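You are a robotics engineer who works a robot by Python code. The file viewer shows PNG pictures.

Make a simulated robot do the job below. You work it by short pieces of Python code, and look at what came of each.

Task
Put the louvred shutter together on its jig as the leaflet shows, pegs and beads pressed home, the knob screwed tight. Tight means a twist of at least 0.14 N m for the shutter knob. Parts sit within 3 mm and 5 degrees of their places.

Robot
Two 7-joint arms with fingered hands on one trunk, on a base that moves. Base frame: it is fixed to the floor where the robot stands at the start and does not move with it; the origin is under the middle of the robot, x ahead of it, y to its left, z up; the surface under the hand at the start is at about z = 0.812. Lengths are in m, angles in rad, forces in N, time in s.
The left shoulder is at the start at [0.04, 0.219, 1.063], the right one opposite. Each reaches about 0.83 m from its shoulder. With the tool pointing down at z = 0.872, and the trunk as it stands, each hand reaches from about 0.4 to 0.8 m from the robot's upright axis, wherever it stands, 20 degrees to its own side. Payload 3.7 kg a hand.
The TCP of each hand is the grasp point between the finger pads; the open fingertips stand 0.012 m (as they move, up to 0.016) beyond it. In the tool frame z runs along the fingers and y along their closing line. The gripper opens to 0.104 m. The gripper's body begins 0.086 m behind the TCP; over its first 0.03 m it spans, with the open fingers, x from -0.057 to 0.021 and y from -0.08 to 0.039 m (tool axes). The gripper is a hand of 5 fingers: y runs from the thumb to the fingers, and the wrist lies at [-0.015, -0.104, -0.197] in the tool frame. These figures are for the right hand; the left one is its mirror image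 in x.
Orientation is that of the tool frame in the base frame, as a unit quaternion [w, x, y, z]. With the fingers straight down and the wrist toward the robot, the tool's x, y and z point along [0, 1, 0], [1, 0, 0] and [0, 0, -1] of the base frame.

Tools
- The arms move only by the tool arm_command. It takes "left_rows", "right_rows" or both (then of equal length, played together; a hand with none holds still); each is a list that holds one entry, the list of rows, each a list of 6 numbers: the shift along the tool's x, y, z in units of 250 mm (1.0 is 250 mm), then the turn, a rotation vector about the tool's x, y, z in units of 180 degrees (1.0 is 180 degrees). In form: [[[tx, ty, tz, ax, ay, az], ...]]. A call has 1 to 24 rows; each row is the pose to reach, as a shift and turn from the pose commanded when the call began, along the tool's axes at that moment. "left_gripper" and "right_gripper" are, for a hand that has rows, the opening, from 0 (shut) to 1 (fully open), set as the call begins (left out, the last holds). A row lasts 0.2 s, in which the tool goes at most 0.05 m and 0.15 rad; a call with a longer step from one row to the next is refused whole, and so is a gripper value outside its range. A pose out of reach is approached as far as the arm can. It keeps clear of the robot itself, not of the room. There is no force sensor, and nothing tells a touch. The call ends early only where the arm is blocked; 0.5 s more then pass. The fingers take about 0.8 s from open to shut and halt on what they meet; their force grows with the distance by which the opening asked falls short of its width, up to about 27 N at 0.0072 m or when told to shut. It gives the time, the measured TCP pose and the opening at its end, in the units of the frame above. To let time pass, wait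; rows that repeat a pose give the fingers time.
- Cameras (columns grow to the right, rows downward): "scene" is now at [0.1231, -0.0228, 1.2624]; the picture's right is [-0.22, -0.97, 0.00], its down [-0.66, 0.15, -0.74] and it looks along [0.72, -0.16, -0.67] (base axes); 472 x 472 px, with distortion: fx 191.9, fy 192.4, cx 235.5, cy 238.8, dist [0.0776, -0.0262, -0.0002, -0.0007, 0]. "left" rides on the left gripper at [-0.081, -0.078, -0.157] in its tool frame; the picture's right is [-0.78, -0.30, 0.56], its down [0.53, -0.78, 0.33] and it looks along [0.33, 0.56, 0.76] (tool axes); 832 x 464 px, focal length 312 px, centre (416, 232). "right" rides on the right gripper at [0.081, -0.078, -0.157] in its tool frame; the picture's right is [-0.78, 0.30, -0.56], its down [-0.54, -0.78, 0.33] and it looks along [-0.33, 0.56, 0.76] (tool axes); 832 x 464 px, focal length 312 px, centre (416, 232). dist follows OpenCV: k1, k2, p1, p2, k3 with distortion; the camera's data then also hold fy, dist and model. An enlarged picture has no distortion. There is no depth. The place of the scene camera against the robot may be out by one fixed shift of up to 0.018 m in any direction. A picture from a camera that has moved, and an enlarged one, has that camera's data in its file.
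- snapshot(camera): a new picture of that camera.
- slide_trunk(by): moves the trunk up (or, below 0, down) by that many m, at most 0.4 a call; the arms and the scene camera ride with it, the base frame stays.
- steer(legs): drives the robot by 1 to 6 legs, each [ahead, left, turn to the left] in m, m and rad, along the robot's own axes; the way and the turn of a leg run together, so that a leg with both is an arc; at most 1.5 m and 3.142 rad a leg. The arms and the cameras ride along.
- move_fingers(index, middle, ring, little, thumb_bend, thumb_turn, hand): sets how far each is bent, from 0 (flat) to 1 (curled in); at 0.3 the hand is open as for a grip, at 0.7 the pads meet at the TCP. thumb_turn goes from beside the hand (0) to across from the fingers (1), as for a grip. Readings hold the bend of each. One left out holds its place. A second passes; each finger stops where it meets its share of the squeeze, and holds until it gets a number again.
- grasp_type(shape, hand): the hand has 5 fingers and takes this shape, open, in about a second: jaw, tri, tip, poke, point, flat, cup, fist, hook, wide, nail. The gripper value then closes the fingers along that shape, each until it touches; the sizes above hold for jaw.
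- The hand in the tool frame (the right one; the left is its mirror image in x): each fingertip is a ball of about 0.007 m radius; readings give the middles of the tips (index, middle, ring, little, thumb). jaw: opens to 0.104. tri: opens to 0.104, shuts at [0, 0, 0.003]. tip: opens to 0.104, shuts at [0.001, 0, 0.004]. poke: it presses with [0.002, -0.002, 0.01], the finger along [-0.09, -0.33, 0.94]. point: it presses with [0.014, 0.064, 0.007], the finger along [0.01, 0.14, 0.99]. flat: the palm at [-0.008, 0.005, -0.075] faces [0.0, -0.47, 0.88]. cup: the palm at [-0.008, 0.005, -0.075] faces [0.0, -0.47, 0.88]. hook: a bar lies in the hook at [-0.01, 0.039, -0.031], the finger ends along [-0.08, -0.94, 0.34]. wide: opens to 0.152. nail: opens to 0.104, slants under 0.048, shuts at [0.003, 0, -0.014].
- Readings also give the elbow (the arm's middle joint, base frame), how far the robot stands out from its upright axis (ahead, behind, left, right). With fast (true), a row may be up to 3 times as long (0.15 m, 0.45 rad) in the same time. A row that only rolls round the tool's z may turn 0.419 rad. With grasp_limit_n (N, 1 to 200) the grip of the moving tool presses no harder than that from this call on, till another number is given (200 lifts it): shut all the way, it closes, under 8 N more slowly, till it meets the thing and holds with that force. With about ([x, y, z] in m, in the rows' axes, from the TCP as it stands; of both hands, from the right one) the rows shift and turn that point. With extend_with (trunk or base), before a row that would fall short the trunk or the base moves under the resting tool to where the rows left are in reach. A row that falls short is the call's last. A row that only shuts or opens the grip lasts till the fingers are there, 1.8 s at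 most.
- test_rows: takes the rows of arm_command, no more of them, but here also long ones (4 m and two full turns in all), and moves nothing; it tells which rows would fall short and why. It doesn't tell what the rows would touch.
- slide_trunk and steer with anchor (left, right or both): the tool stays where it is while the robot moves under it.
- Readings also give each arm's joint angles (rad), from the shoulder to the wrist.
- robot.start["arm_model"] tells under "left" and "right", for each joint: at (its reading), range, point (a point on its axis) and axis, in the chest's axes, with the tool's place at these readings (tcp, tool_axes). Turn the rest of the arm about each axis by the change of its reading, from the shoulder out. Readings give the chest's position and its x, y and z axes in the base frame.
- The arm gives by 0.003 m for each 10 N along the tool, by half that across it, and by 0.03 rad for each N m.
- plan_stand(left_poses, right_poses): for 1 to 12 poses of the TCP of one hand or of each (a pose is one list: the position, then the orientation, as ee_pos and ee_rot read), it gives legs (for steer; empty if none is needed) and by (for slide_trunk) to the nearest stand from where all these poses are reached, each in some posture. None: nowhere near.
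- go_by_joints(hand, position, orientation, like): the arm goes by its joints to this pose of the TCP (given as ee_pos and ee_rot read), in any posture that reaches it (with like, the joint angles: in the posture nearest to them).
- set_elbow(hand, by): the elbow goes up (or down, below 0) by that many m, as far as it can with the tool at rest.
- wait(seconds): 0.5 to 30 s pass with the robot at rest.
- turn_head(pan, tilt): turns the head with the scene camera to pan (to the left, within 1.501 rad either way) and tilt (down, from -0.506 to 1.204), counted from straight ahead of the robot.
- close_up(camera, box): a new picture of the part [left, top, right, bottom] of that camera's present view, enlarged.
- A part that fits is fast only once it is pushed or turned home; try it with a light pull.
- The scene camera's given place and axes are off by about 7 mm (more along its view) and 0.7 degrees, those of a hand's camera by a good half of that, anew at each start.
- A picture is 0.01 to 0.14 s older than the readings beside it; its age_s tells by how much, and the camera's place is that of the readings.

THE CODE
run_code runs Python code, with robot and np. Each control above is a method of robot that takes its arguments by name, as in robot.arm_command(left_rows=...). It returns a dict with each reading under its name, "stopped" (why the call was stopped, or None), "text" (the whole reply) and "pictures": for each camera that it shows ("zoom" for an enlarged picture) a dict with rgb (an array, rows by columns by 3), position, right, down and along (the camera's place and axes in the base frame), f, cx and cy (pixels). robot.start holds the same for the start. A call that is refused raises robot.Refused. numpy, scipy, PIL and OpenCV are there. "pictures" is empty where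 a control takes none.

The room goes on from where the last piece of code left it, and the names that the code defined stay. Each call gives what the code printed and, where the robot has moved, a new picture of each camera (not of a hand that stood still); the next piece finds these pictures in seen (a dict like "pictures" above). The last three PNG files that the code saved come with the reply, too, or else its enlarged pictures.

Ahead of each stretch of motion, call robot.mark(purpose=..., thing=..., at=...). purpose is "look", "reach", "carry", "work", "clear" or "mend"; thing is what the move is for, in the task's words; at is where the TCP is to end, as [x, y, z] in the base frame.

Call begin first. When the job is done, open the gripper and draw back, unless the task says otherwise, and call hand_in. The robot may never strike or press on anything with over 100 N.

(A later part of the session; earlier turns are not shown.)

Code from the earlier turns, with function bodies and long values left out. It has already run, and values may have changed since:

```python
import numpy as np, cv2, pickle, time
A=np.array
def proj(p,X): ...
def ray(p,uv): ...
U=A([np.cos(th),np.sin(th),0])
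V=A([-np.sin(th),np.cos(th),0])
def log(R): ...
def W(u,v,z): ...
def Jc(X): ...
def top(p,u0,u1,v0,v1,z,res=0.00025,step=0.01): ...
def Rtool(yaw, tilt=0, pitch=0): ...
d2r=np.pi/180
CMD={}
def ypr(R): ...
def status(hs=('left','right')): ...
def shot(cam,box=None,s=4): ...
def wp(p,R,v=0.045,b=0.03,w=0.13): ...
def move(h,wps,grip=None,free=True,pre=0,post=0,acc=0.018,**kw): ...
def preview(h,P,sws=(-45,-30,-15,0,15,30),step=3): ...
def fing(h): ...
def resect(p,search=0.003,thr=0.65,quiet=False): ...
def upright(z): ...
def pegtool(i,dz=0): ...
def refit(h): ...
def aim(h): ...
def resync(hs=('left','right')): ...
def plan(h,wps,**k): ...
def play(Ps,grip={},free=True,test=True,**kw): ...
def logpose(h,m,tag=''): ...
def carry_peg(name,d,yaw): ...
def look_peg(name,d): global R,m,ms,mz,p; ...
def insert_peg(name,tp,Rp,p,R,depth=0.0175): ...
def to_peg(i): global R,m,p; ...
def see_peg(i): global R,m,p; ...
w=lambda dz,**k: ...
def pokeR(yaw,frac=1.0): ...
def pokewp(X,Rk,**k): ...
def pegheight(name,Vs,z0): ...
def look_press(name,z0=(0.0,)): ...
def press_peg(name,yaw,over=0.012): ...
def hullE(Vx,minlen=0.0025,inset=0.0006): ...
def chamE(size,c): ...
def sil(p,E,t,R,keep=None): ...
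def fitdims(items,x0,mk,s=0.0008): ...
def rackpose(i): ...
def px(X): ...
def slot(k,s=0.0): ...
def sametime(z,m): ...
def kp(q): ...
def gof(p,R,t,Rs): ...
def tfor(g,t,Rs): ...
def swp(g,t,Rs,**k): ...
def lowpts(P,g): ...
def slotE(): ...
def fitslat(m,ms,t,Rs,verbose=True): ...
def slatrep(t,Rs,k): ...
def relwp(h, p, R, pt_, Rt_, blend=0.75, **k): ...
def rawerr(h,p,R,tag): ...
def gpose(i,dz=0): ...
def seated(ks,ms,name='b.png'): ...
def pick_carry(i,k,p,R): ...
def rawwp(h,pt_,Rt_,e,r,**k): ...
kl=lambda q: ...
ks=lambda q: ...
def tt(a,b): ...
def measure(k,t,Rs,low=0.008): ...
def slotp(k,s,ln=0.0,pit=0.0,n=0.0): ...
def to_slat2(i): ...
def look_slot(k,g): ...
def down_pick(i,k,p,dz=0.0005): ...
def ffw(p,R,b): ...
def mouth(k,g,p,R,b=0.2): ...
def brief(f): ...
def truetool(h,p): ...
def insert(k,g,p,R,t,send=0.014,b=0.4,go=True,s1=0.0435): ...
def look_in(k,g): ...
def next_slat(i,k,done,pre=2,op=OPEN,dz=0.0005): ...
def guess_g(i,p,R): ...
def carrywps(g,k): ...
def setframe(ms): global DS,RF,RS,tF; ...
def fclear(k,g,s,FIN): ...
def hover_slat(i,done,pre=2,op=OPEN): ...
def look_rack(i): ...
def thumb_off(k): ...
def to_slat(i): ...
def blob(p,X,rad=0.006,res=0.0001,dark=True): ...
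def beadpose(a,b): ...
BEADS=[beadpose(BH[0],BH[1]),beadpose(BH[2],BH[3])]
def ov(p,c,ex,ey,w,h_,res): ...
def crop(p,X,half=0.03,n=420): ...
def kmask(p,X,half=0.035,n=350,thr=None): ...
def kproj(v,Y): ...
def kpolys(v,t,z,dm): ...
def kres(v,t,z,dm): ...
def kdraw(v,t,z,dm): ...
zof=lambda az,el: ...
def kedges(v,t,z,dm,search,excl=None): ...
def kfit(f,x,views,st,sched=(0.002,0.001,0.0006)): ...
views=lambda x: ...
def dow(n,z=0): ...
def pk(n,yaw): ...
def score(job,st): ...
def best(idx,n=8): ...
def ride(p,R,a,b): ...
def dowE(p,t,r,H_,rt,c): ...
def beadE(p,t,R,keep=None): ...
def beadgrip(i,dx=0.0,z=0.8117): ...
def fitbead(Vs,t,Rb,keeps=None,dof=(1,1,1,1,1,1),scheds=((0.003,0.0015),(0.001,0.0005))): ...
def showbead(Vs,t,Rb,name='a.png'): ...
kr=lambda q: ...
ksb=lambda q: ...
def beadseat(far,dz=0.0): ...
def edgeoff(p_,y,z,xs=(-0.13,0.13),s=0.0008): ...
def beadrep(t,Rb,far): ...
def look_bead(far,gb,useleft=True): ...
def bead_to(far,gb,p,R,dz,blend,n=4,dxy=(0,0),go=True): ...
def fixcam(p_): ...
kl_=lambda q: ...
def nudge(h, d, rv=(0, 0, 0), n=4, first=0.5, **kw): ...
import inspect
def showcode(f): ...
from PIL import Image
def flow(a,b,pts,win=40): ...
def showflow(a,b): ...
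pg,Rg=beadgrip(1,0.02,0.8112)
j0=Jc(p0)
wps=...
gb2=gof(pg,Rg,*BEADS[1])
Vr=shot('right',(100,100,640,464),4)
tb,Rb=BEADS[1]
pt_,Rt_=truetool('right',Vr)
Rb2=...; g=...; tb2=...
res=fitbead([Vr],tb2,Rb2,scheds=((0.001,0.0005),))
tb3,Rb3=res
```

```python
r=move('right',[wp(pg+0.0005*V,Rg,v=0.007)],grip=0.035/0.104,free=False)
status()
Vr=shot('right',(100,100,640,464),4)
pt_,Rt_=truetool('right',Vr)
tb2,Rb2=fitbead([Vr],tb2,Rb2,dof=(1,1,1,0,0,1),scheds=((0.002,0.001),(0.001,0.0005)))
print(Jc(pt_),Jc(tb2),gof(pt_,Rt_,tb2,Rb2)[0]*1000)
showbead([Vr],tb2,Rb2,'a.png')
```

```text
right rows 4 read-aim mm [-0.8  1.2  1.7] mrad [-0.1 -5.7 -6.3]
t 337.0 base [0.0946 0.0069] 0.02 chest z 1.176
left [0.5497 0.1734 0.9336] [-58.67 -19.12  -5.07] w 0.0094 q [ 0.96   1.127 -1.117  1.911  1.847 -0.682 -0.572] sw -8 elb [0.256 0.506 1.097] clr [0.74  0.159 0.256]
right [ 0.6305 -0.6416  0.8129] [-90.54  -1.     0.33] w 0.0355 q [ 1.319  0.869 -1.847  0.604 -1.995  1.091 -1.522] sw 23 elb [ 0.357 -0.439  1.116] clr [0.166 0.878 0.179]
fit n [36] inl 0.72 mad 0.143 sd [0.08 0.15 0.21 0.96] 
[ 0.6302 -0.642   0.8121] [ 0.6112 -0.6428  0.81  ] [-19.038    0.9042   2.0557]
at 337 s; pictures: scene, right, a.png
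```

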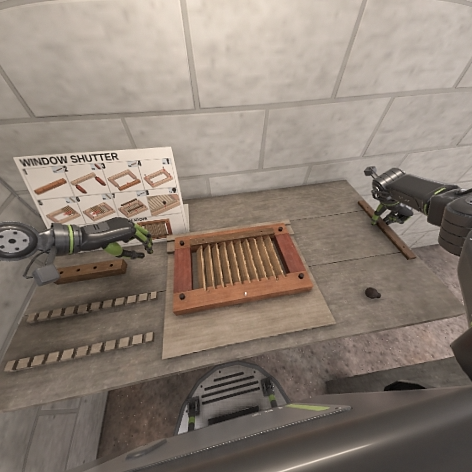

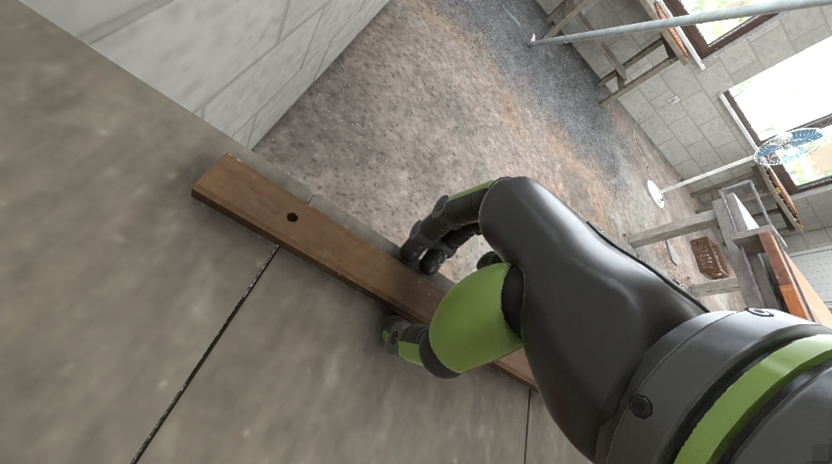

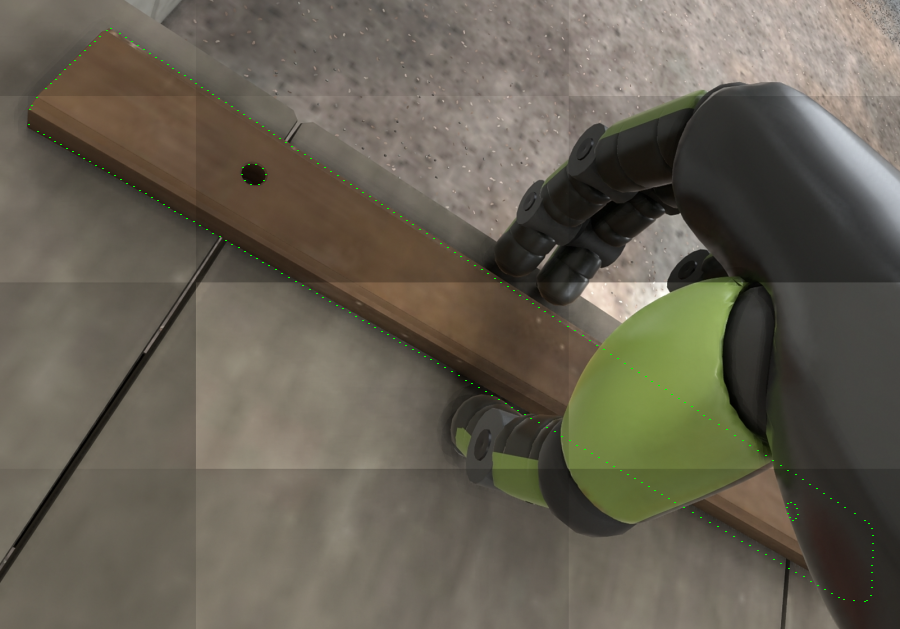

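```python
r=nudge('right',A([0,0,-0.0015]),n=2,first=0.7,grip={'right':0.013/0.104},grasp_limit_n=15)
status()
Vr=shot('right',(100,100,640,464),4)
pt_,Rt_=truetool('right',Vr)
tb2,Rb2=fitbead([Vr],tb2,Rb2,dof=(1,1,1,0,0,1),scheds=((0.002,0.001),(0.001,0.0005)))
print(Jc(pt_),Jc(tb2),gof(pt_,Rt_,tb2,Rb2)[0]*1000)
print(fing('right'))
showbead([Vr],tb2,Rb2,'a.png')
```

```text
right rows 2 read-aim mm [-1.   1.6  2.2] mrad [-0.1 -5.7 -6.3]
t 338.3 base [0.0946 0.0069] 0.02 chest z 1.176
left [0.5497 0.1733 0.9336] [-58.67 -19.12  -5.07] w 0.0094 q [ 0.96   1.126 -1.117  1.911  1.847 -0.682 -0.572] sw -8 elb [0.256 0.506 1.096] clr [0.74  0.159 0.256]
right [ 0.6303 -0.6412  0.8119] [-90.54  -1.     0.33] w 0.0249 q [ 1.319  0.869 -1.847  0.607 -1.998  1.091 -1.517] sw 23 elb [ 0.356 -0.439  1.117] clr [0.166 0.878 0.179]
fit n [42] inl 0.98 mad 0.043 sd [0.09 0.14 0.3  0.42] 
[ 0.6296 -0.6416  0.8108] [ 0.6108 -0.6433  0.8099] [-18.8202   1.9039   0.8006]
   w 0.0249 bend [0.61, 0.61, 1.0, 1.0, 0.61, 1.0] tips [[8.2, 19.7, 3.9], [-9.4, 19.9, 3.8], [-25.2, -6.9, -61.8], [-35.4, -7.4, -67.8], [1.0, -16.9, 1.0]]
None
at 338 s; pictures: scene, right, a.png
```

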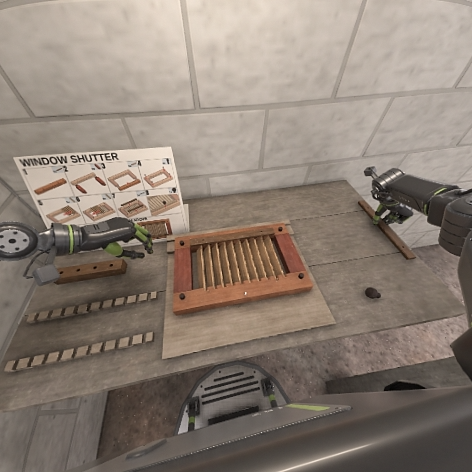

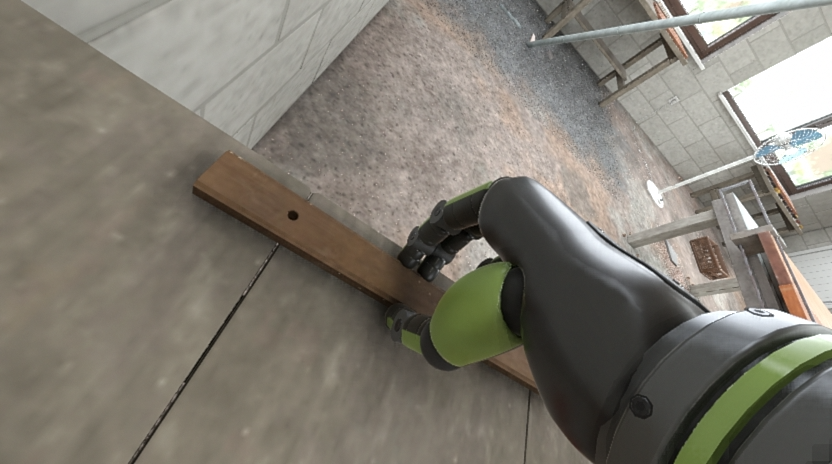

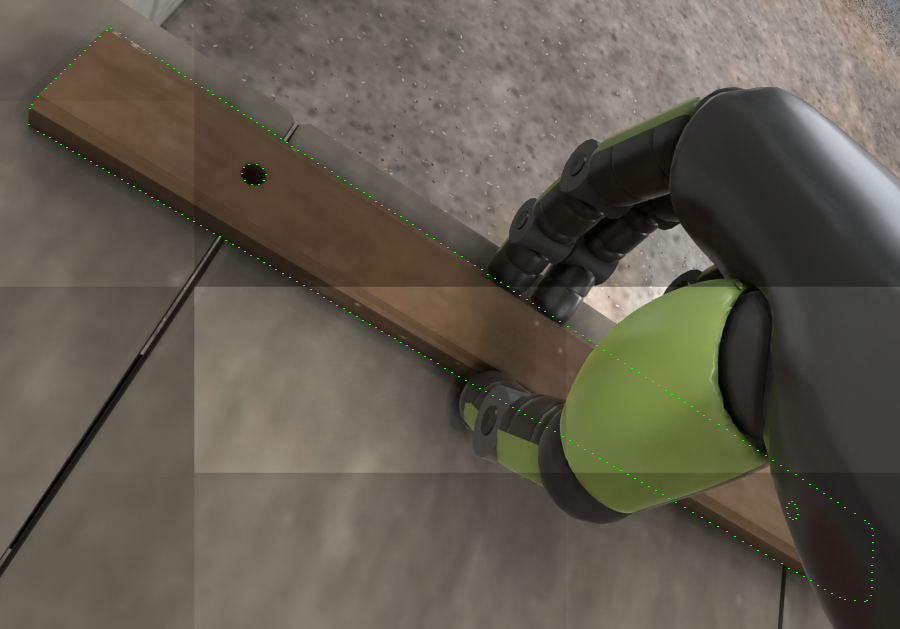

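```python
gb=gof(pt_,Rt_,tb2,Rb2)
pt,Rt=tfor(gb,*beadseat(False,0.0))
robot.mark(purpose="carry", thing="second bead", at=[round(float(x),4) for x in pt])
p0,R0=aim('right')
r=move('right',[wp(p0+A([0,0,0.010])+0.002*V,R0,v=0.005,b=0.004),wp(p0+A([0,0,0.026])+0.022*V,R0,v=0.010)])
status()
Vr=shot('right',(100,100,640,464),4)
pt_,Rt_=truetool('right',Vr)
def bead_from(p,R,g):
    # inverse of gof
    return p+R@g[0], R@g[1]
print(np.allclose(gof(pt_,Rt_,*bead_from(pt_,Rt_,gb))[0],gb[0]))
tb3,Rb3=bead_from(pt_,Rt_,gb)
tb3,Rb3=fitbead([Vr],tb3,Rb3,dof=(1,1,1,0,1,1),scheds=((0.002,0.001),(0.001,0.0005)))
g=gof(pt_,Rt_,tb3,Rb3)
print(Jc(pt_),Jc(tb3),g[0]*1000, log(g[1]@gb[1].T)/d2r, Rb3[2])
fing('right')
showbead([Vr],tb3,Rb3,'a.png')
```

```text
right rows 5 read-aim mm [-0.1  1.4  2. ] mrad [-0.1 -5.7 -6.3]
t 339.7 base [0.0946 0.0069] 0.02 chest z 1.176
left [0.5498 0.1733 0.9336] [-58.67 -19.12  -5.07] w 0.0094 q [ 0.96   1.127 -1.117  1.911  1.847 -0.682 -0.572] sw -8 elb [0.256 0.506 1.097] clr [0.74  0.159 0.256]
right [ 0.6312 -0.6194  0.8377] [-90.54  -1.     0.33] w 0.025 q [ 1.405  0.939 -1.866  0.815 -2.056  1.197 -1.419] sw 21 elb [ 0.345 -0.454  1.137] clr [0.15  0.879 0.203]
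True
fit n [50] inl 0.96 mad 0.032 sd [0.09 0.08 0.15 1.89 0.96] 
[ 0.6313 -0.6183  0.8363] [ 0.6124 -0.6199  0.8352] [-18.8386   1.7578   1.1063] [-0.0078  1.4487  0.1083] [0.0233 0.0003 0.9997]
   w 0.025 bend [0.61, 0.61, 1.0, 1.0, 0.61, 1.0] tips [[8.2, 19.7, 3.9], [-9.4, 19.9, 3.8], [-24.9, -5.1, -65.8], [-37.4, -5.1, -70.2], [-0.8, -17.0, 1.7]]
at 340 s; pictures: scene, right, a.png
```

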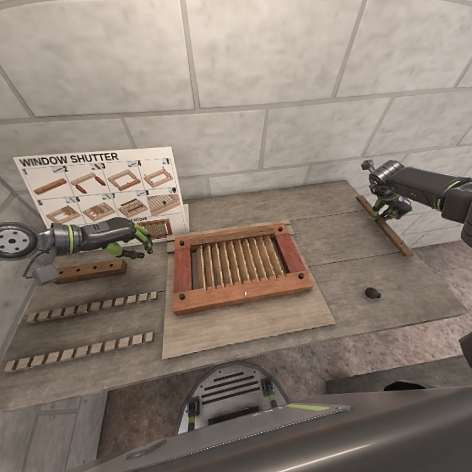

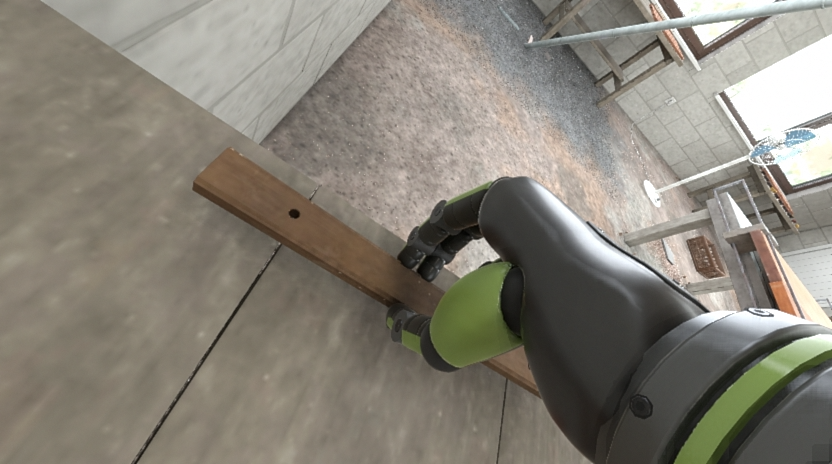

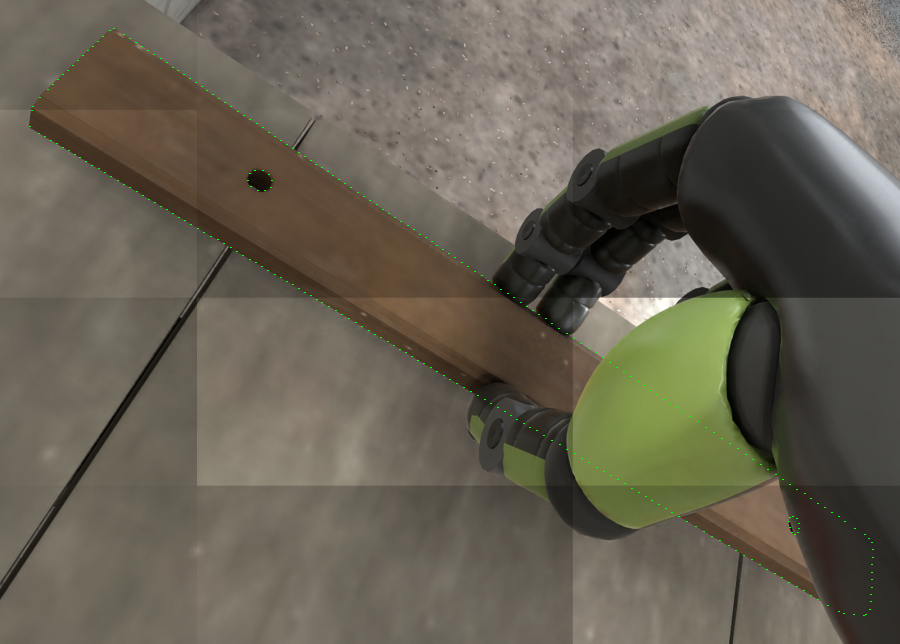

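```python
gb=g
ph,Rh=tfor(gb,*beadseat(False,0.016))
print(Jc(ph),ypr(Rh))
jh=Jc(ph)
wps=[wp(W(0.634,-0.52,0.895),Rtool(-76*d2r,0,0),v=0.035,b=0.04,w=0.11),
     wp(W(0.620,-0.25,0.912),Rtool(-34*d2r,0,0),v=0.045,b=0.08,w=0.11),
     wp(ph+A([0,0,0.035]),Rh,v=0.04,b=0.025,w=0.11),
     wp(ph,Rh,v=0.012)]
P=plan('right',wps)
print(len(P))
preview('right',P)
```

```text
[ 0.4451 -0.0554  0.8737] [ 0.6579 -1.0323 -1.1286]
19
[ 0.631 -0.609  0.845] [-89.  -1.  -0.] mg [-0.16  0.07  0.29  0.51  0.72  0.45] pillar [0.16 0.15 0.14 0.14 0.14 0.16] wall 1.09
[ 0.633 -0.516  0.893] [-75.  -0.  -0.] mg [-0.1   0.13  0.34  0.52  0.65  0.23] pillar [0.14 0.12 0.11 0.11 0.12 0.14] wall 1.09
[ 0.628 -0.396  0.905] [-57.   0.  -0.] mg [-0.06  0.15  0.35  0.48  0.58  0.17] pillar [0.15 0.13 0.12 0.12 0.13 0.15] wall 1.08
[ 0.617 -0.277  0.911] [-38.   0.  -0.] mg [-0.02  0.18  0.32  0.47  0.58  0.23] pillar [0.18 0.16 0.15 0.15 0.16 0.18] wall 1.05
[ 0.552 -0.172  0.912] [-20.  -0.  -1.] mg [-0.02  0.13  0.25  0.35  0.35  0.27] pillar [0.19 0.18 0.17 0.18 0.19 0.21] wall 1.03
[ 0.473 -0.084  0.911] [-5. -1. -1.] mg [-0.05  0.03  0.14  0.14  0.14  0.14] pillar [0.22 0.22 0.22 0.23 0.24 0.26] wall 0.99
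[ 0.446 -0.054  0.876] [ 1. -1. -1.] mg [-0.15  0.02  0.15  0.15  0.15  0.15] pillar [0.22 0.23 0.24 0.25 0.26 0.28] wall 0.95
at 340 s; pictures: none, as the robot has not moved
```

```python
r=move('right',wps)
status()
out=look_bead(False,gb)
print(len(out))
```

```text
right rows 19 read-aim mm [0.8 0.8 0.3] mrad [ 1.5 -0.6 -6.1]
t 344.5 base [0.0946 0.0069] 0.02 chest z 1.1737
left [0.5503 0.1739 0.9332] [-58.64 -19.21  -5.21] w 0.0094 q [ 0.965  1.127 -1.117  1.913  1.847 -0.686 -0.567] sw -8 elb [0.257 0.507 1.094] clr [0.74  0.158 0.255]
right [ 0.446  -0.0546  0.874 ] [ 0.31 -1.07 -1.04] w 0.0241 q [ 1.511  0.461 -1.97   2.381 -2.519  1.635 -1.1  ] sw 9 elb [ 0.436 -0.331  1.149] clr [0.259 0.732 0.241]
right resect n 42 corr [-0.22  0.02  0.03] [-0.8  0.3  0.2] med 0.14
true [445.5 -54.2 873.9] [ 0.36 -1.07 -1.07] true-aim [-0.4  0.8  0. ] [ 0.6 -0.5 -3.8]
bead true-CMD [-0.8  0.2 -1.7] [ 2.5 -4.3 -2.8]
scene resect n 95 corr [ 0.51 -0.72 -0.07] [-0.1  0.1  0. ] med 0.22
left resect n 76 corr [-0.94 -0.74  0.03] [ 0.1  0.1 -1. ] med 0.25
fit n [41, 29, 43] inl 0.82 mad 0.090 sd [0.07 0.05 0.08 5.91 0.65 0.27] 
NL hole bottom from dowel foot (u,v,z) [-0.65  1.06 17.03]  NR hole bottom from dowel foot (u,v,z) [-0.12  1.07 14.91]  roll 0.25
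in hand [-19.1   1.2   1.3] [ 1.32  1.68 -0.11]
frame [-0.04 -0.02] -0.0 frame [-0.13 -0.16] -0.5 frame [-0.08 -0.1 ] -0.5 5
at 345 s; pictures: scene, right, a.png, b.png
```

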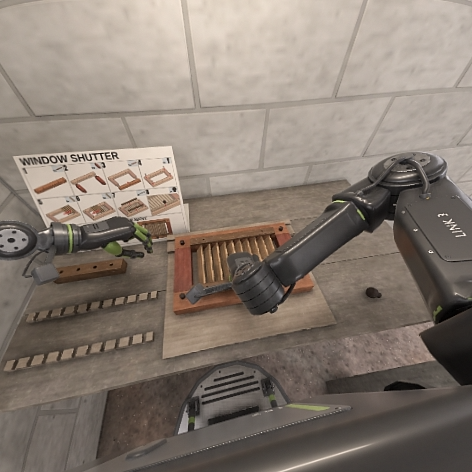

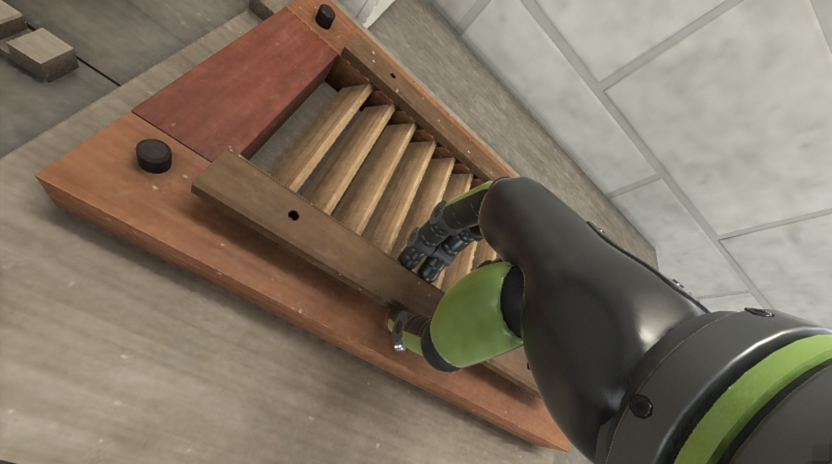

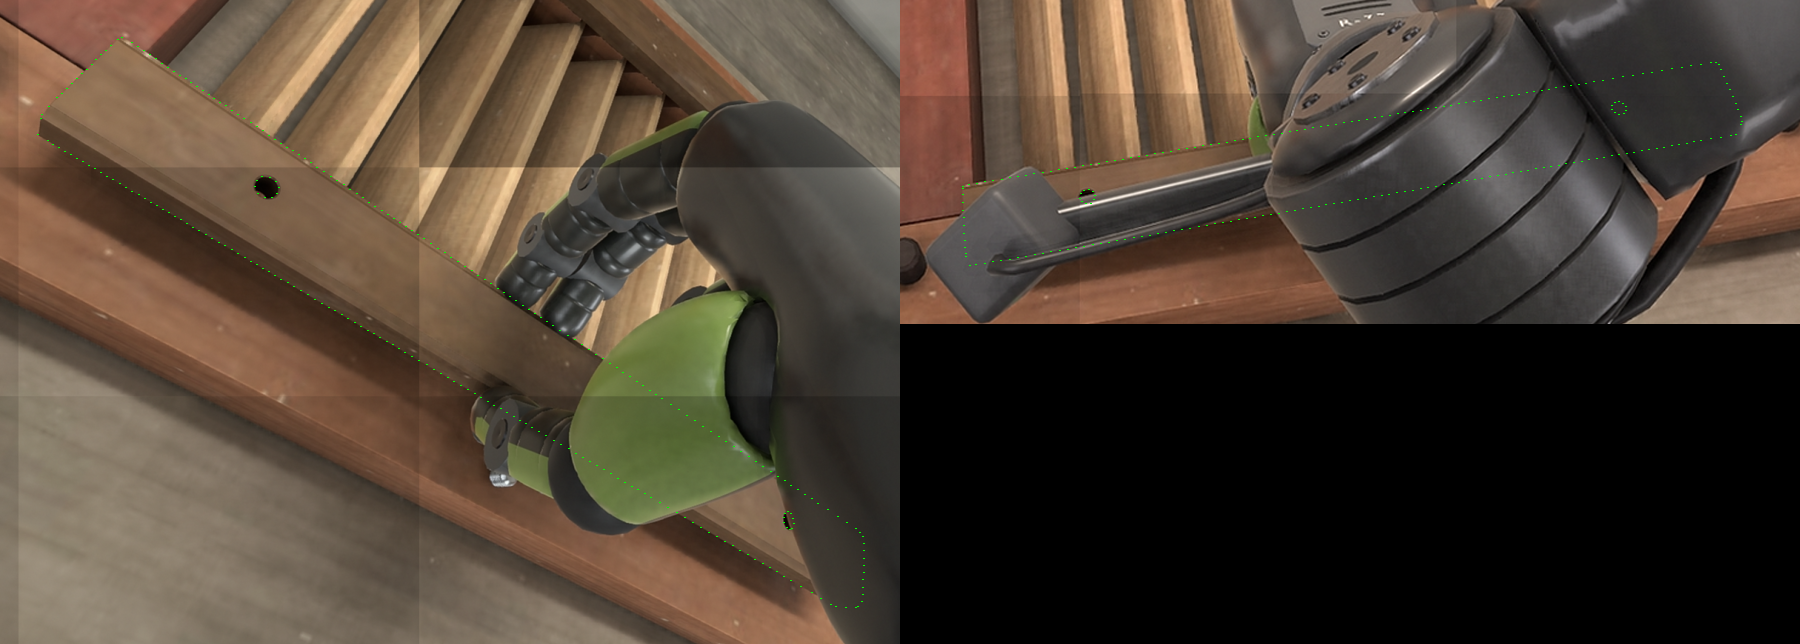

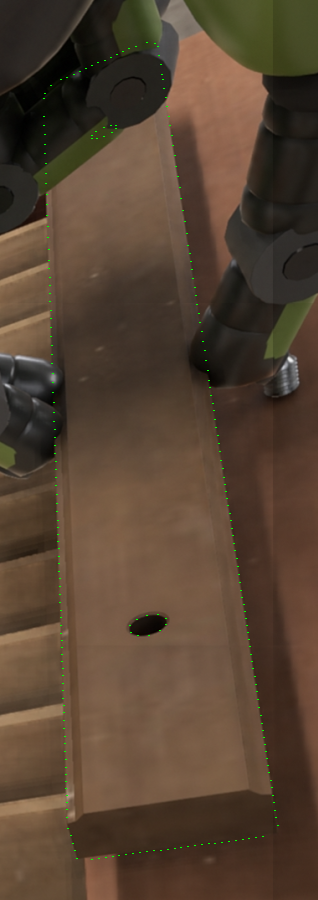

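```python
for o in out: print(type(o), (o if not isinstance(o,(list,dict)) else len(o)))
```

```text
<class 'tuple'> (array([-0.0191,  0.0012,  0.0013]), array([[ 0.9996, -0.0022, -0.0293],
       [-0.0016, -0.9997,  0.0231],
       [-0.0294, -0.0231, -0.9993]]))
<class 'numpy.ndarray'> [ 0.4279 -0.1352  0.8739]
<class 'numpy.ndarray'> [[ 0.1781  0.9839  0.0151]
 [ 0.9838 -0.1778 -0.0218]
 [-0.0187  0.0187 -0.9996]]
<class 'numpy.ndarray'> [ 0.4257 -0.1543  0.873 ]
<class 'numpy.ndarray'> [[ 0.1761 -0.9844  0.0025]
 [ 0.9843  0.1761 -0.0112]
 [ 0.0106  0.0044  0.9999]]
at 345 s; pictures: none, as the robot has not moved
```

```python
gb,p_,R_=out[0],out[1],out[2]
bead_to(False,gb,p_,R_,0.0098,0.6)
out=look_bead(False,gb)
```

```text
command step [ 0.3 -0.7 -6.3] [-10.3  -4.7  -4.1]
right rows 4 read-aim mm [ 0.6 -0.4 -0.2] mrad [-0.8 -1.2 -2. ]
right resect n 36 corr [-0.6  -0.66  0.36] [0.3 1.  0.5] med 0.18
true [445.8 -55.1 866.4] [ 0.36 -1.37 -1.76] true-aim [-0.2  0.4 -1.1] [-1.1 -1.2  0.2]
bead true-CMD [-0.7  0.1 -2.9] [ 0.8 -5.   1.2]
scene resect n 94 corr [ 0.48 -0.77 -0.03] [-0.1 -0.   0. ] med 0.20
left resect n 81 corr [-0.9  -0.81  0.05] [ 0.1  0.1 -1. ] med 0.22
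fit n [43, 30, 45] inl 0.79 mad 0.102 sd [0.07 0.05 0.08 5.8  0.69 0.27] 
NL hole bottom from dowel foot (u,v,z) [-0.28 -0.    8.64]  NR hole bottom from dowel foot (u,v,z) [ 0.22 -0.    8.79]  roll -0.06
in hand [-19.2   1.1   1.3] [ 1.31  1.72 -0.11]
frame [-0.06 -0.07] 0.1 frame [-0.13 -0.18] -0.4 frame [-0.09 -0.05] -0.8
at 346 s; pictures: scene, right, a.png, b.png
```

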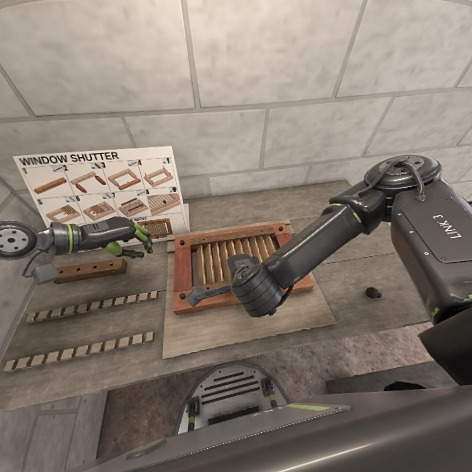

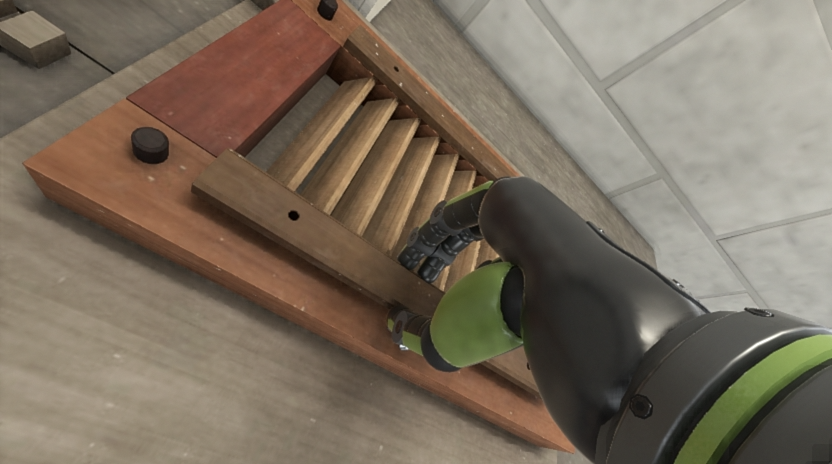

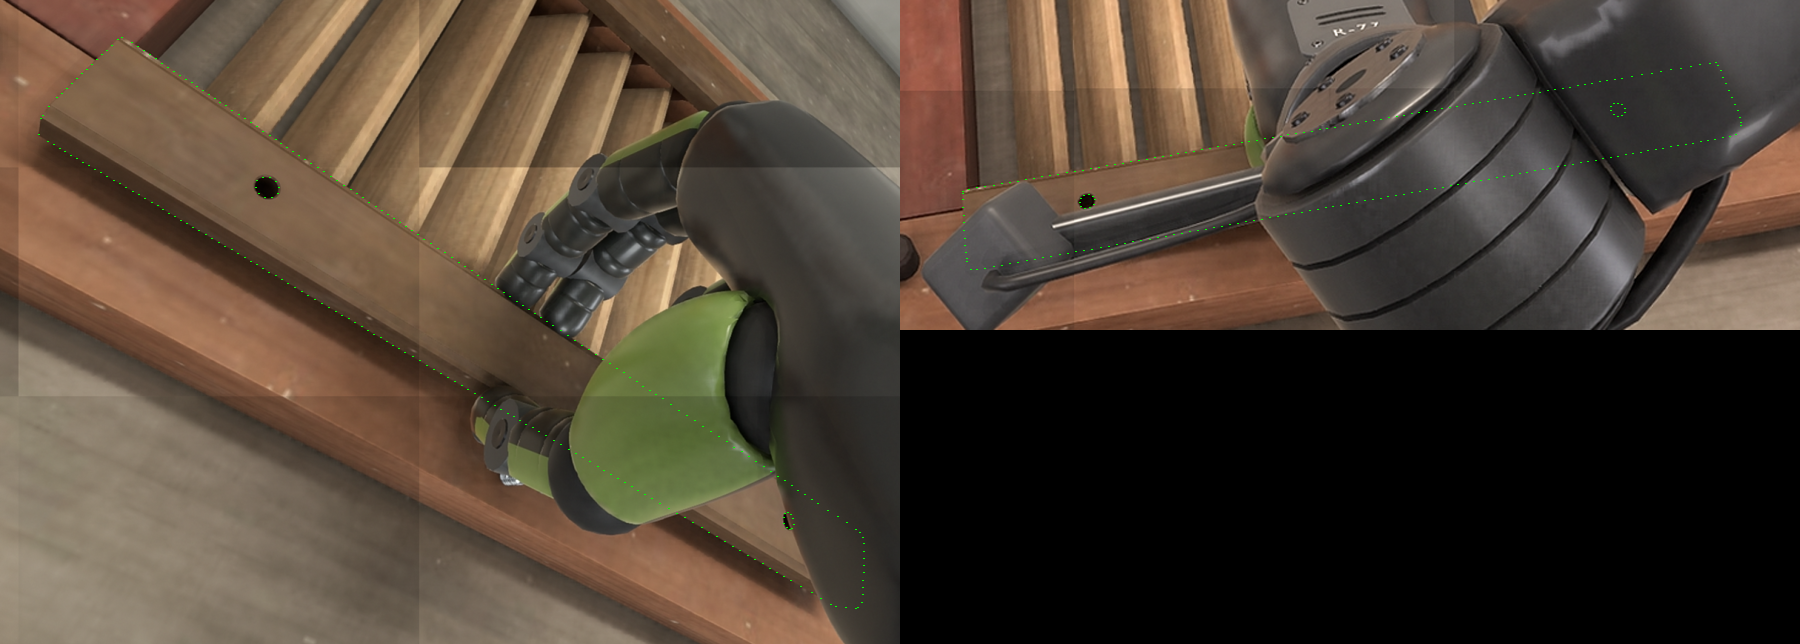

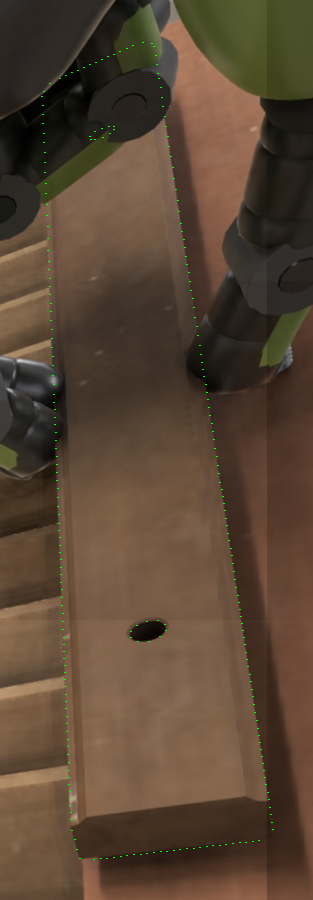

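```python
gb=out[0]
r=nudge('right',A([0,0,-0.0065]),rv=A([0,0,-0.002]),n=4,first=0.4)
out=look_bead(False,gb)
```

```text
right rows 4 read-aim mm [ 0.3 -0.8  1. ] mrad [-3.6 -1.5  1.5]
right resect n 28 corr [-0.64 -1.11 -0.25] [ 0.1  1.5 -1.2] med 0.17
true [445.4 -55.3 861. ] [ 0.38 -1.35 -1.79] true-aim [-0.7  0.2 -0. ] [-1.5 -0.7  2.6]
bead true-CMD [-1.2 -0.2 -1.8] [ 0.4 -4.5  3.6]
scene resect n 92 corr [ 0.48 -0.72 -0.01] [-0.1 -0.   0.1] med 0.23
left resect n 76 corr [-0.92 -0.79  0.08] [ 0.   0.1 -1.1] med 0.20
fit n [42, 30, 30] inl 0.49 mad 0.325 sd [0.09 0.09 0.11 9.25 0.72 0.54] 
NL hole bottom from dowel foot (u,v,z) [-2.01 -0.09  4.7 ]  NR hole bottom from dowel foot (u,v,z) [-1.74 -0.06  1.4 ]  roll 7.84
in hand [-19.2   1.2   1.7] [ 9.19  2.73 -0.19]
frame [-0.07 -0.03] 0.0 frame [-0.12 -0.16] -0.4 frame [-0.1  -0.06] -0.8
at 347 s; pictures: scene, right, a.png, b.png
```

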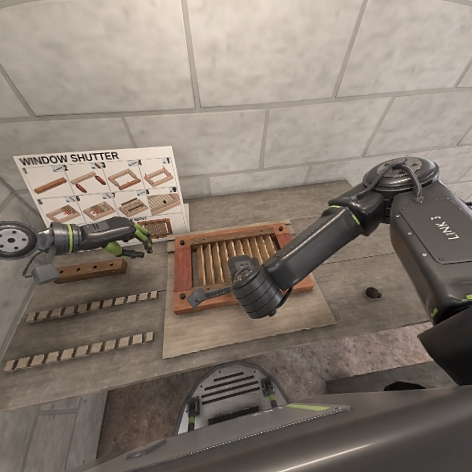

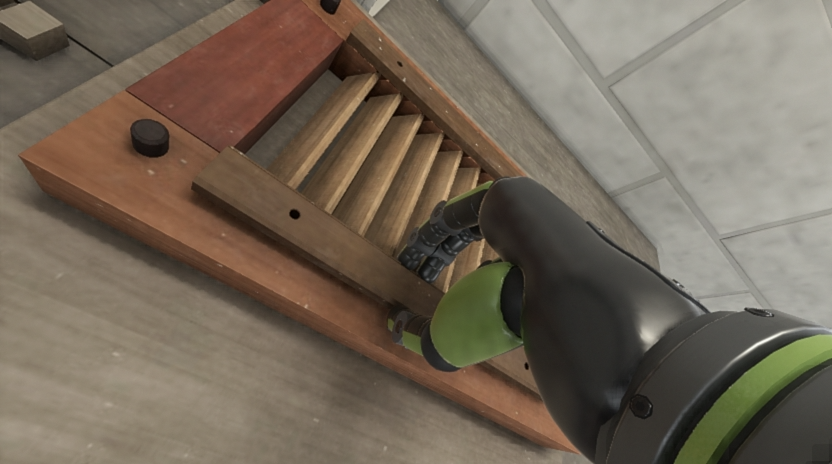

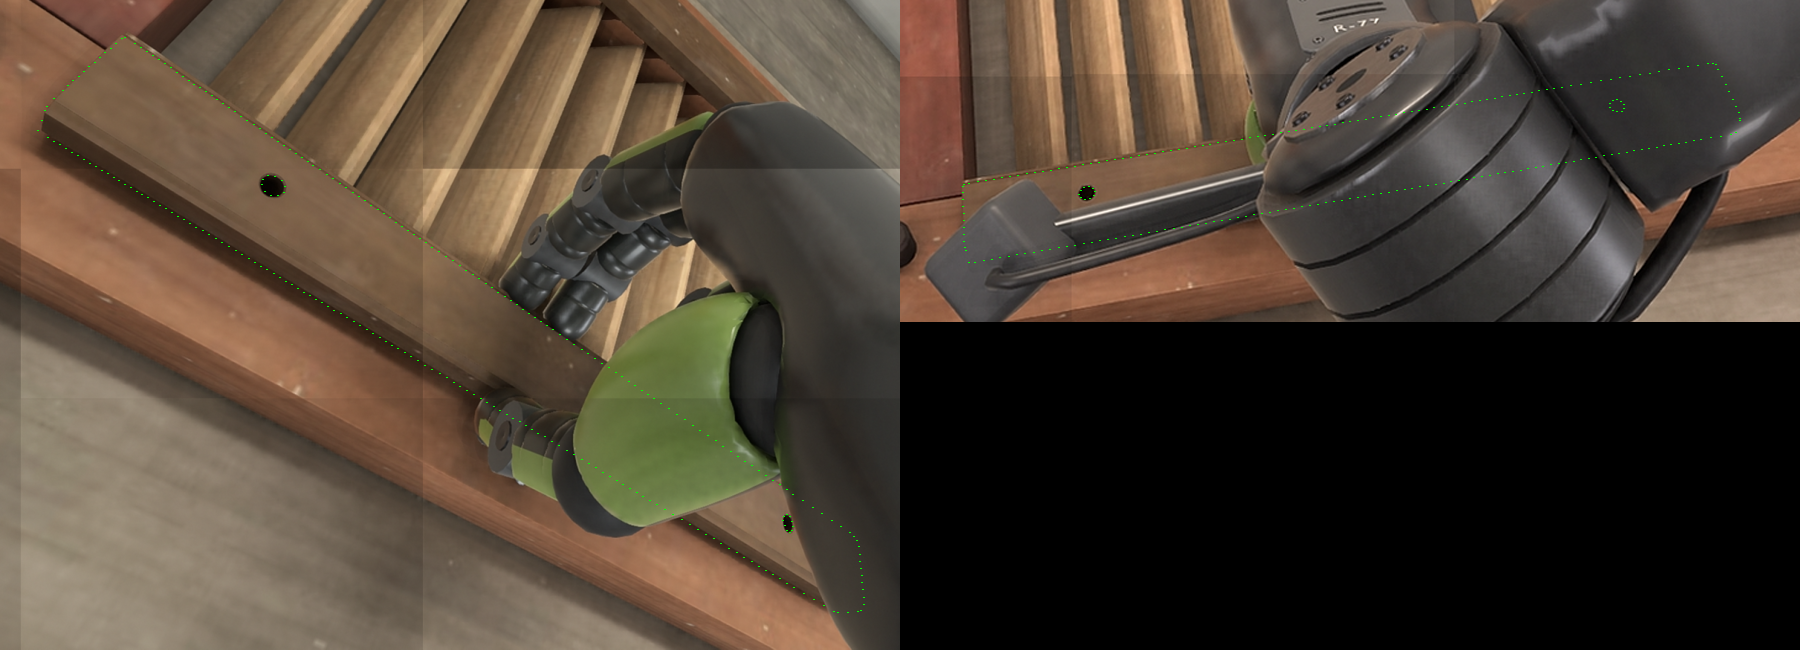

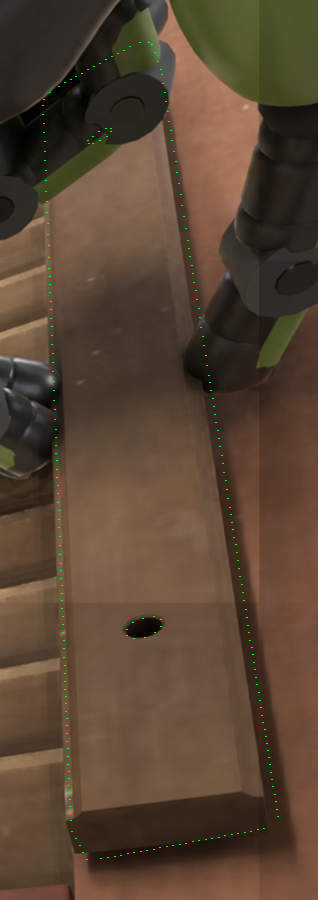

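```python
print(len(BVs))
p_,R_=out[1],out[2]
t0_,R0_=bead_from(p_,R_,gb)
tb3,Rb3=fitbead(BVs,t0_,R0_,keeps=[kr,None,None],dof=(1,1,1,0,1,1),scheds=((0.002,0.001),(0.001,0.0005)))
beadrep(tb3,Rb3,False)
g=gof(p_,R_,tb3,Rb3); print(g[0]*1000, log(g[1]@gb[1].T)/d2r)
fing('right')
showbead([BVs[0],BVs[2]],tb3,Rb3,'a.png')
```

```text
3
fit n [46, 31, 57] inl 0.82 mad 0.073 sd [0.06 0.02 0.07 0.6  0.25] 
NL hole bottom from dowel foot (u,v,z) [-0.56 -0.01  4.73]  NR hole bottom from dowel foot (u,v,z) [-0.27  0.02  1.34]  roll -0.03
[-19.1548   1.2007   1.5628] [0.0048 1.0326 0.1056]
   w 0.0241 bend [0.61, 0.61, 1.0, 1.0, 0.61, 1.0] tips [[8.8, 18.9, 4.2], [-9.4, 19.9, 3.8], [-27.1, -4.4, -65.1], [-37.4, -5.1, -70.2], [0.6, -18.3, 1.9]]
at 347 s; pictures: a.png
```

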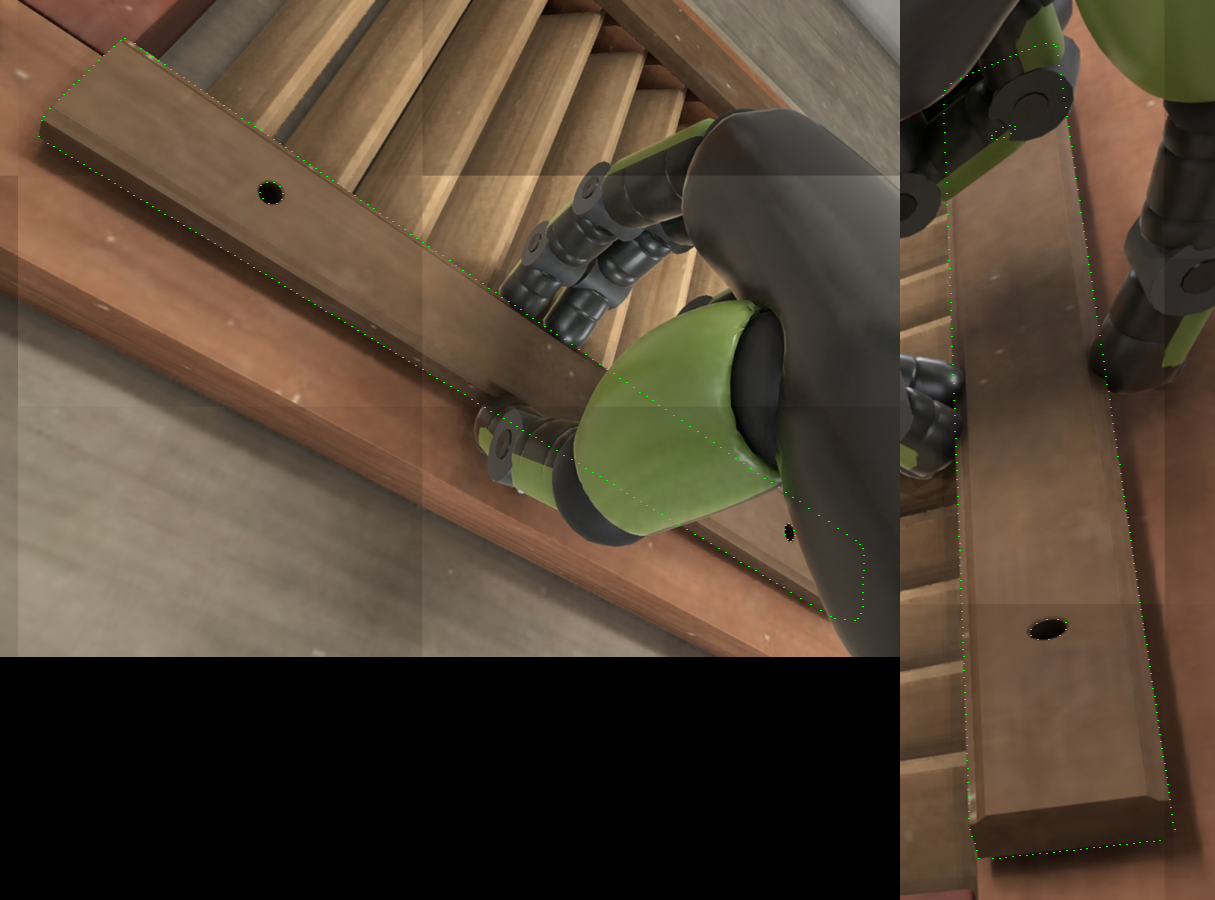

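```python
gb=g
robot.mark(purpose="work", thing="second bead (press home)", at=[round(float(x),4) for x in CMD['right'][0]-A([0,0,0.0075])])
r=nudge('right',A([0,0,-0.0075])+0.0005*U,n=4,first=0.35)
def look2():
    global out,gb,tb3,Rb3
    out=look_bead(False,gb)
    p_,R_=out[1],out[2]
    t0_,R0_=bead_from(p_,R_,gb)
    tb3,Rb3=fitbead(BVs,t0_,R0_,keeps=[kr,None,None],dof=(1,1,1,0,1,1),scheds=((0.003,0.0015),(0.001,0.0005)))
    beadrep(tb3,Rb3,False)
    gb=gof(p_,R_,tb3,Rb3); print(gb[0]*1000)
    fing('right')
    showbead([BVs[0],BVs[2]],tb3,Rb3,'a.png')
look2()
```

```text
right rows 4 read-aim mm [-0.8 -0.9  4.2] mrad [ 2.  -0.9  2.8]
right resect n 39 corr [-0.16 -0.15  0.66] [1.4 0.2 0.7] med 0.16
true [445.8 -54.7 857.4] [ 0.37 -1.38 -1.6 ] true-aim [-0.7  0.8  3.9] [ 1.8 -1.2  2.5]
bead true-CMD [-1.2  0.4  2.2] [ 3.7 -5.   3.6]
scene resect n 93 corr [ 0.49 -0.79 -0.05] [ 0.  -0.1  0. ] med 0.22
left resect n 79 corr [-0.97 -0.8   0.09] [ 0.1  0.2 -1.1] med 0.22
fit n [35, 36, 45] inl 0.64 mad 0.143 sd [0.07 0.07 0.09 6.92 0.76 0.33] 
NL hole bottom from dowel foot (u,v,z) [-0.05  0.14 -0.55]  NR hole bottom from dowel foot (u,v,z) [ 0.14  0.18 -4.81]  roll 0.45
in hand [-19.5   1.2   3.7] [1.82 2.82 0.  ]
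frame [-0.02  0.03] -0.0 frame [-0.13 -0.17] -0.5 frame [-0.13 -0.03] -1.1 fit n [34, 33, 54] inl 0.63 mad 0.147 sd [0.07 0.03 0.1  0.9  0.3 ] 
NL hole bottom from dowel foot (u,v,z) [-0.02  0.15 -0.52]  NR hole bottom from dowel foot (u,v,z) [ 0.11  0.19 -4.51]  roll -0.06
[-19.5304   1.1243   3.5263]
   w 0.0248 bend [0.61, 0.61, 1.0, 1.0, 0.61, 1.0] tips [[8.8, 18.9, 4.2], [-9.4, 19.9, 3.8], [-27.1, -4.4, -65.1], [-37.4, -5.1, -70.2], [-0.6, -18.0, 2.2]]
at 348 s; pictures: scene, right, b.png, a.png
```

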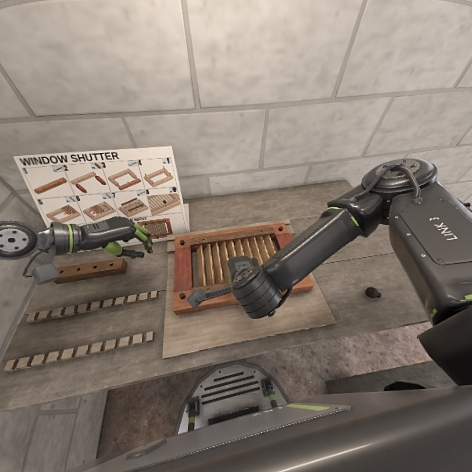

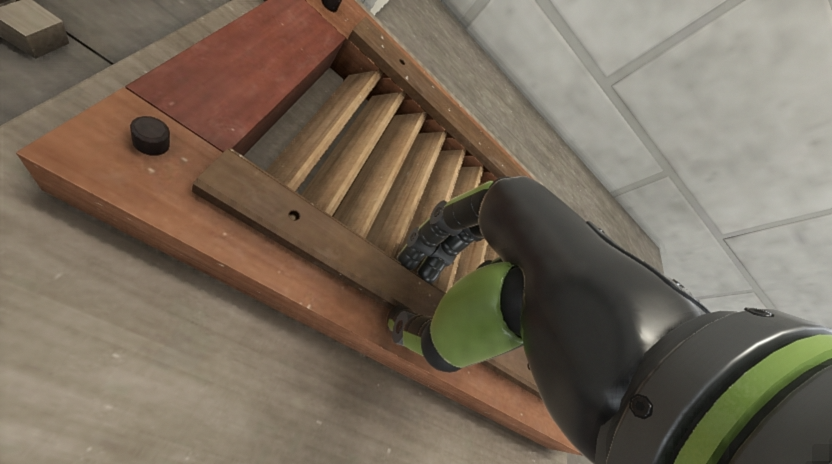

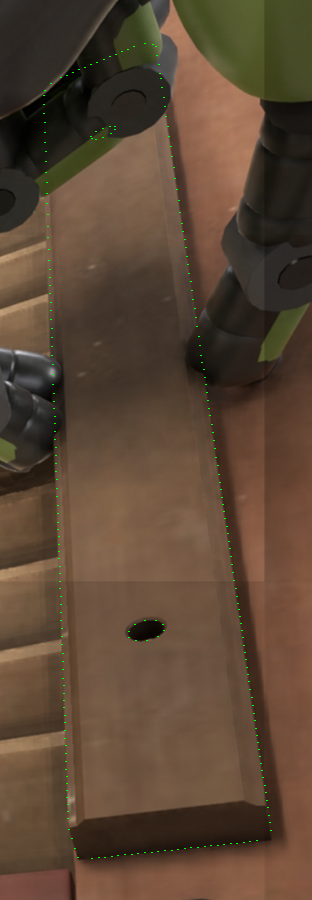

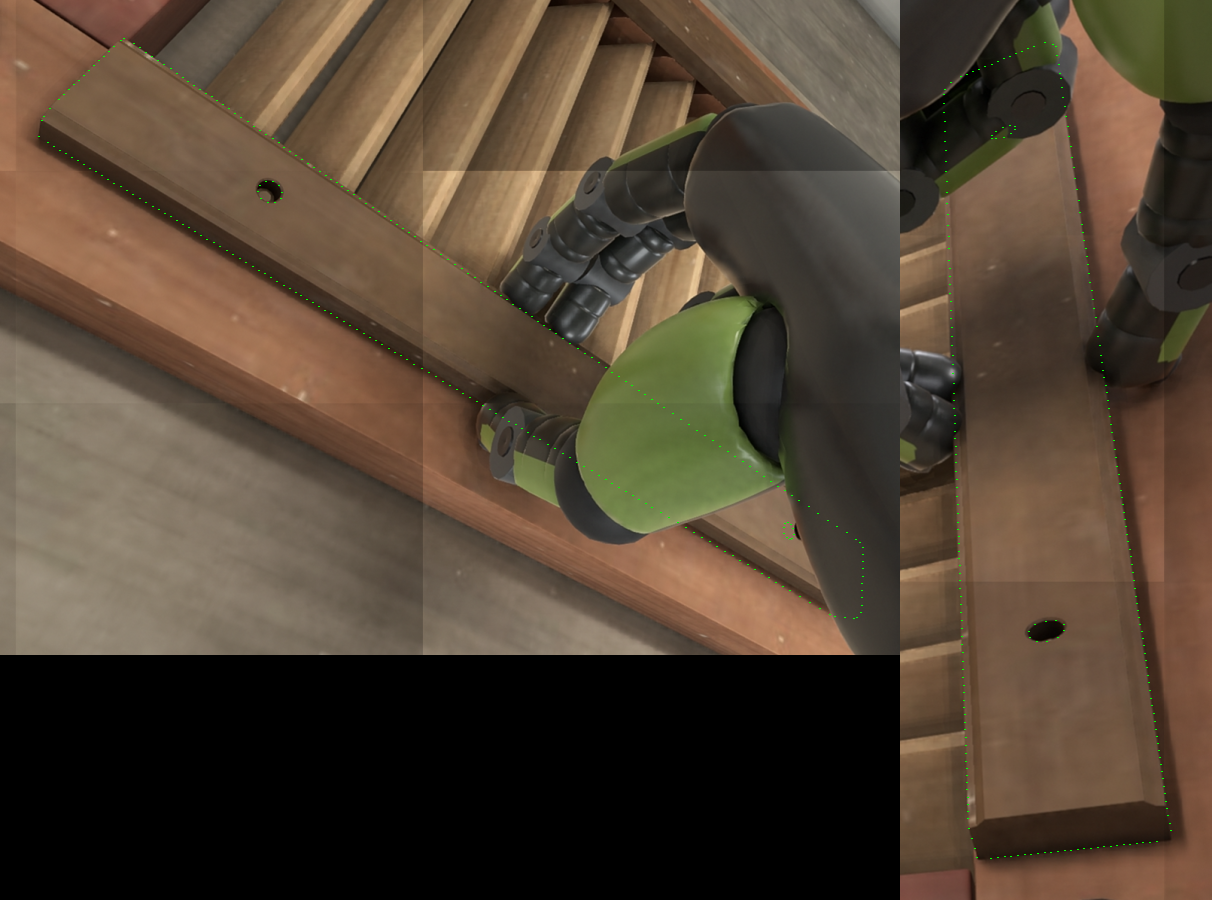

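```python
def look3(first=True):
    global out,gb,tb3,Rb3
    if first: out=look_bead(False,gb); print()
    p_,R_=out[1],out[2]
    t0_,R0_=beadseat(False,0.0003)
    tb3,Rb3=fitbead(BVs,t0_,R0_,keeps=[kr,None,None],dof=(1,1,1,0,1,1),scheds=((0.0015,0.001),(0.001,0.0005)))
    beadrep(tb3,Rb3,False)
    gb=gof(p_,R_,tb3,Rb3); print(gb[0]*1000)
    showbead([BVs[0],BVs[2]],tb3,Rb3,'a.png')
look3(False)
```

```text
fit n [42, 30, 52] inl 0.77 mad 0.105 sd [0.07 0.02 0.09 0.85 0.28] 
NL hole bottom from dowel foot (u,v,z) [-0.01  0.14 -0.09]  NR hole bottom from dowel foot (u,v,z) [ 0.09  0.14 -0.13]  roll -0.00
[-19.4045   1.1886   1.1192]
at 348 s; pictures: a.png
```

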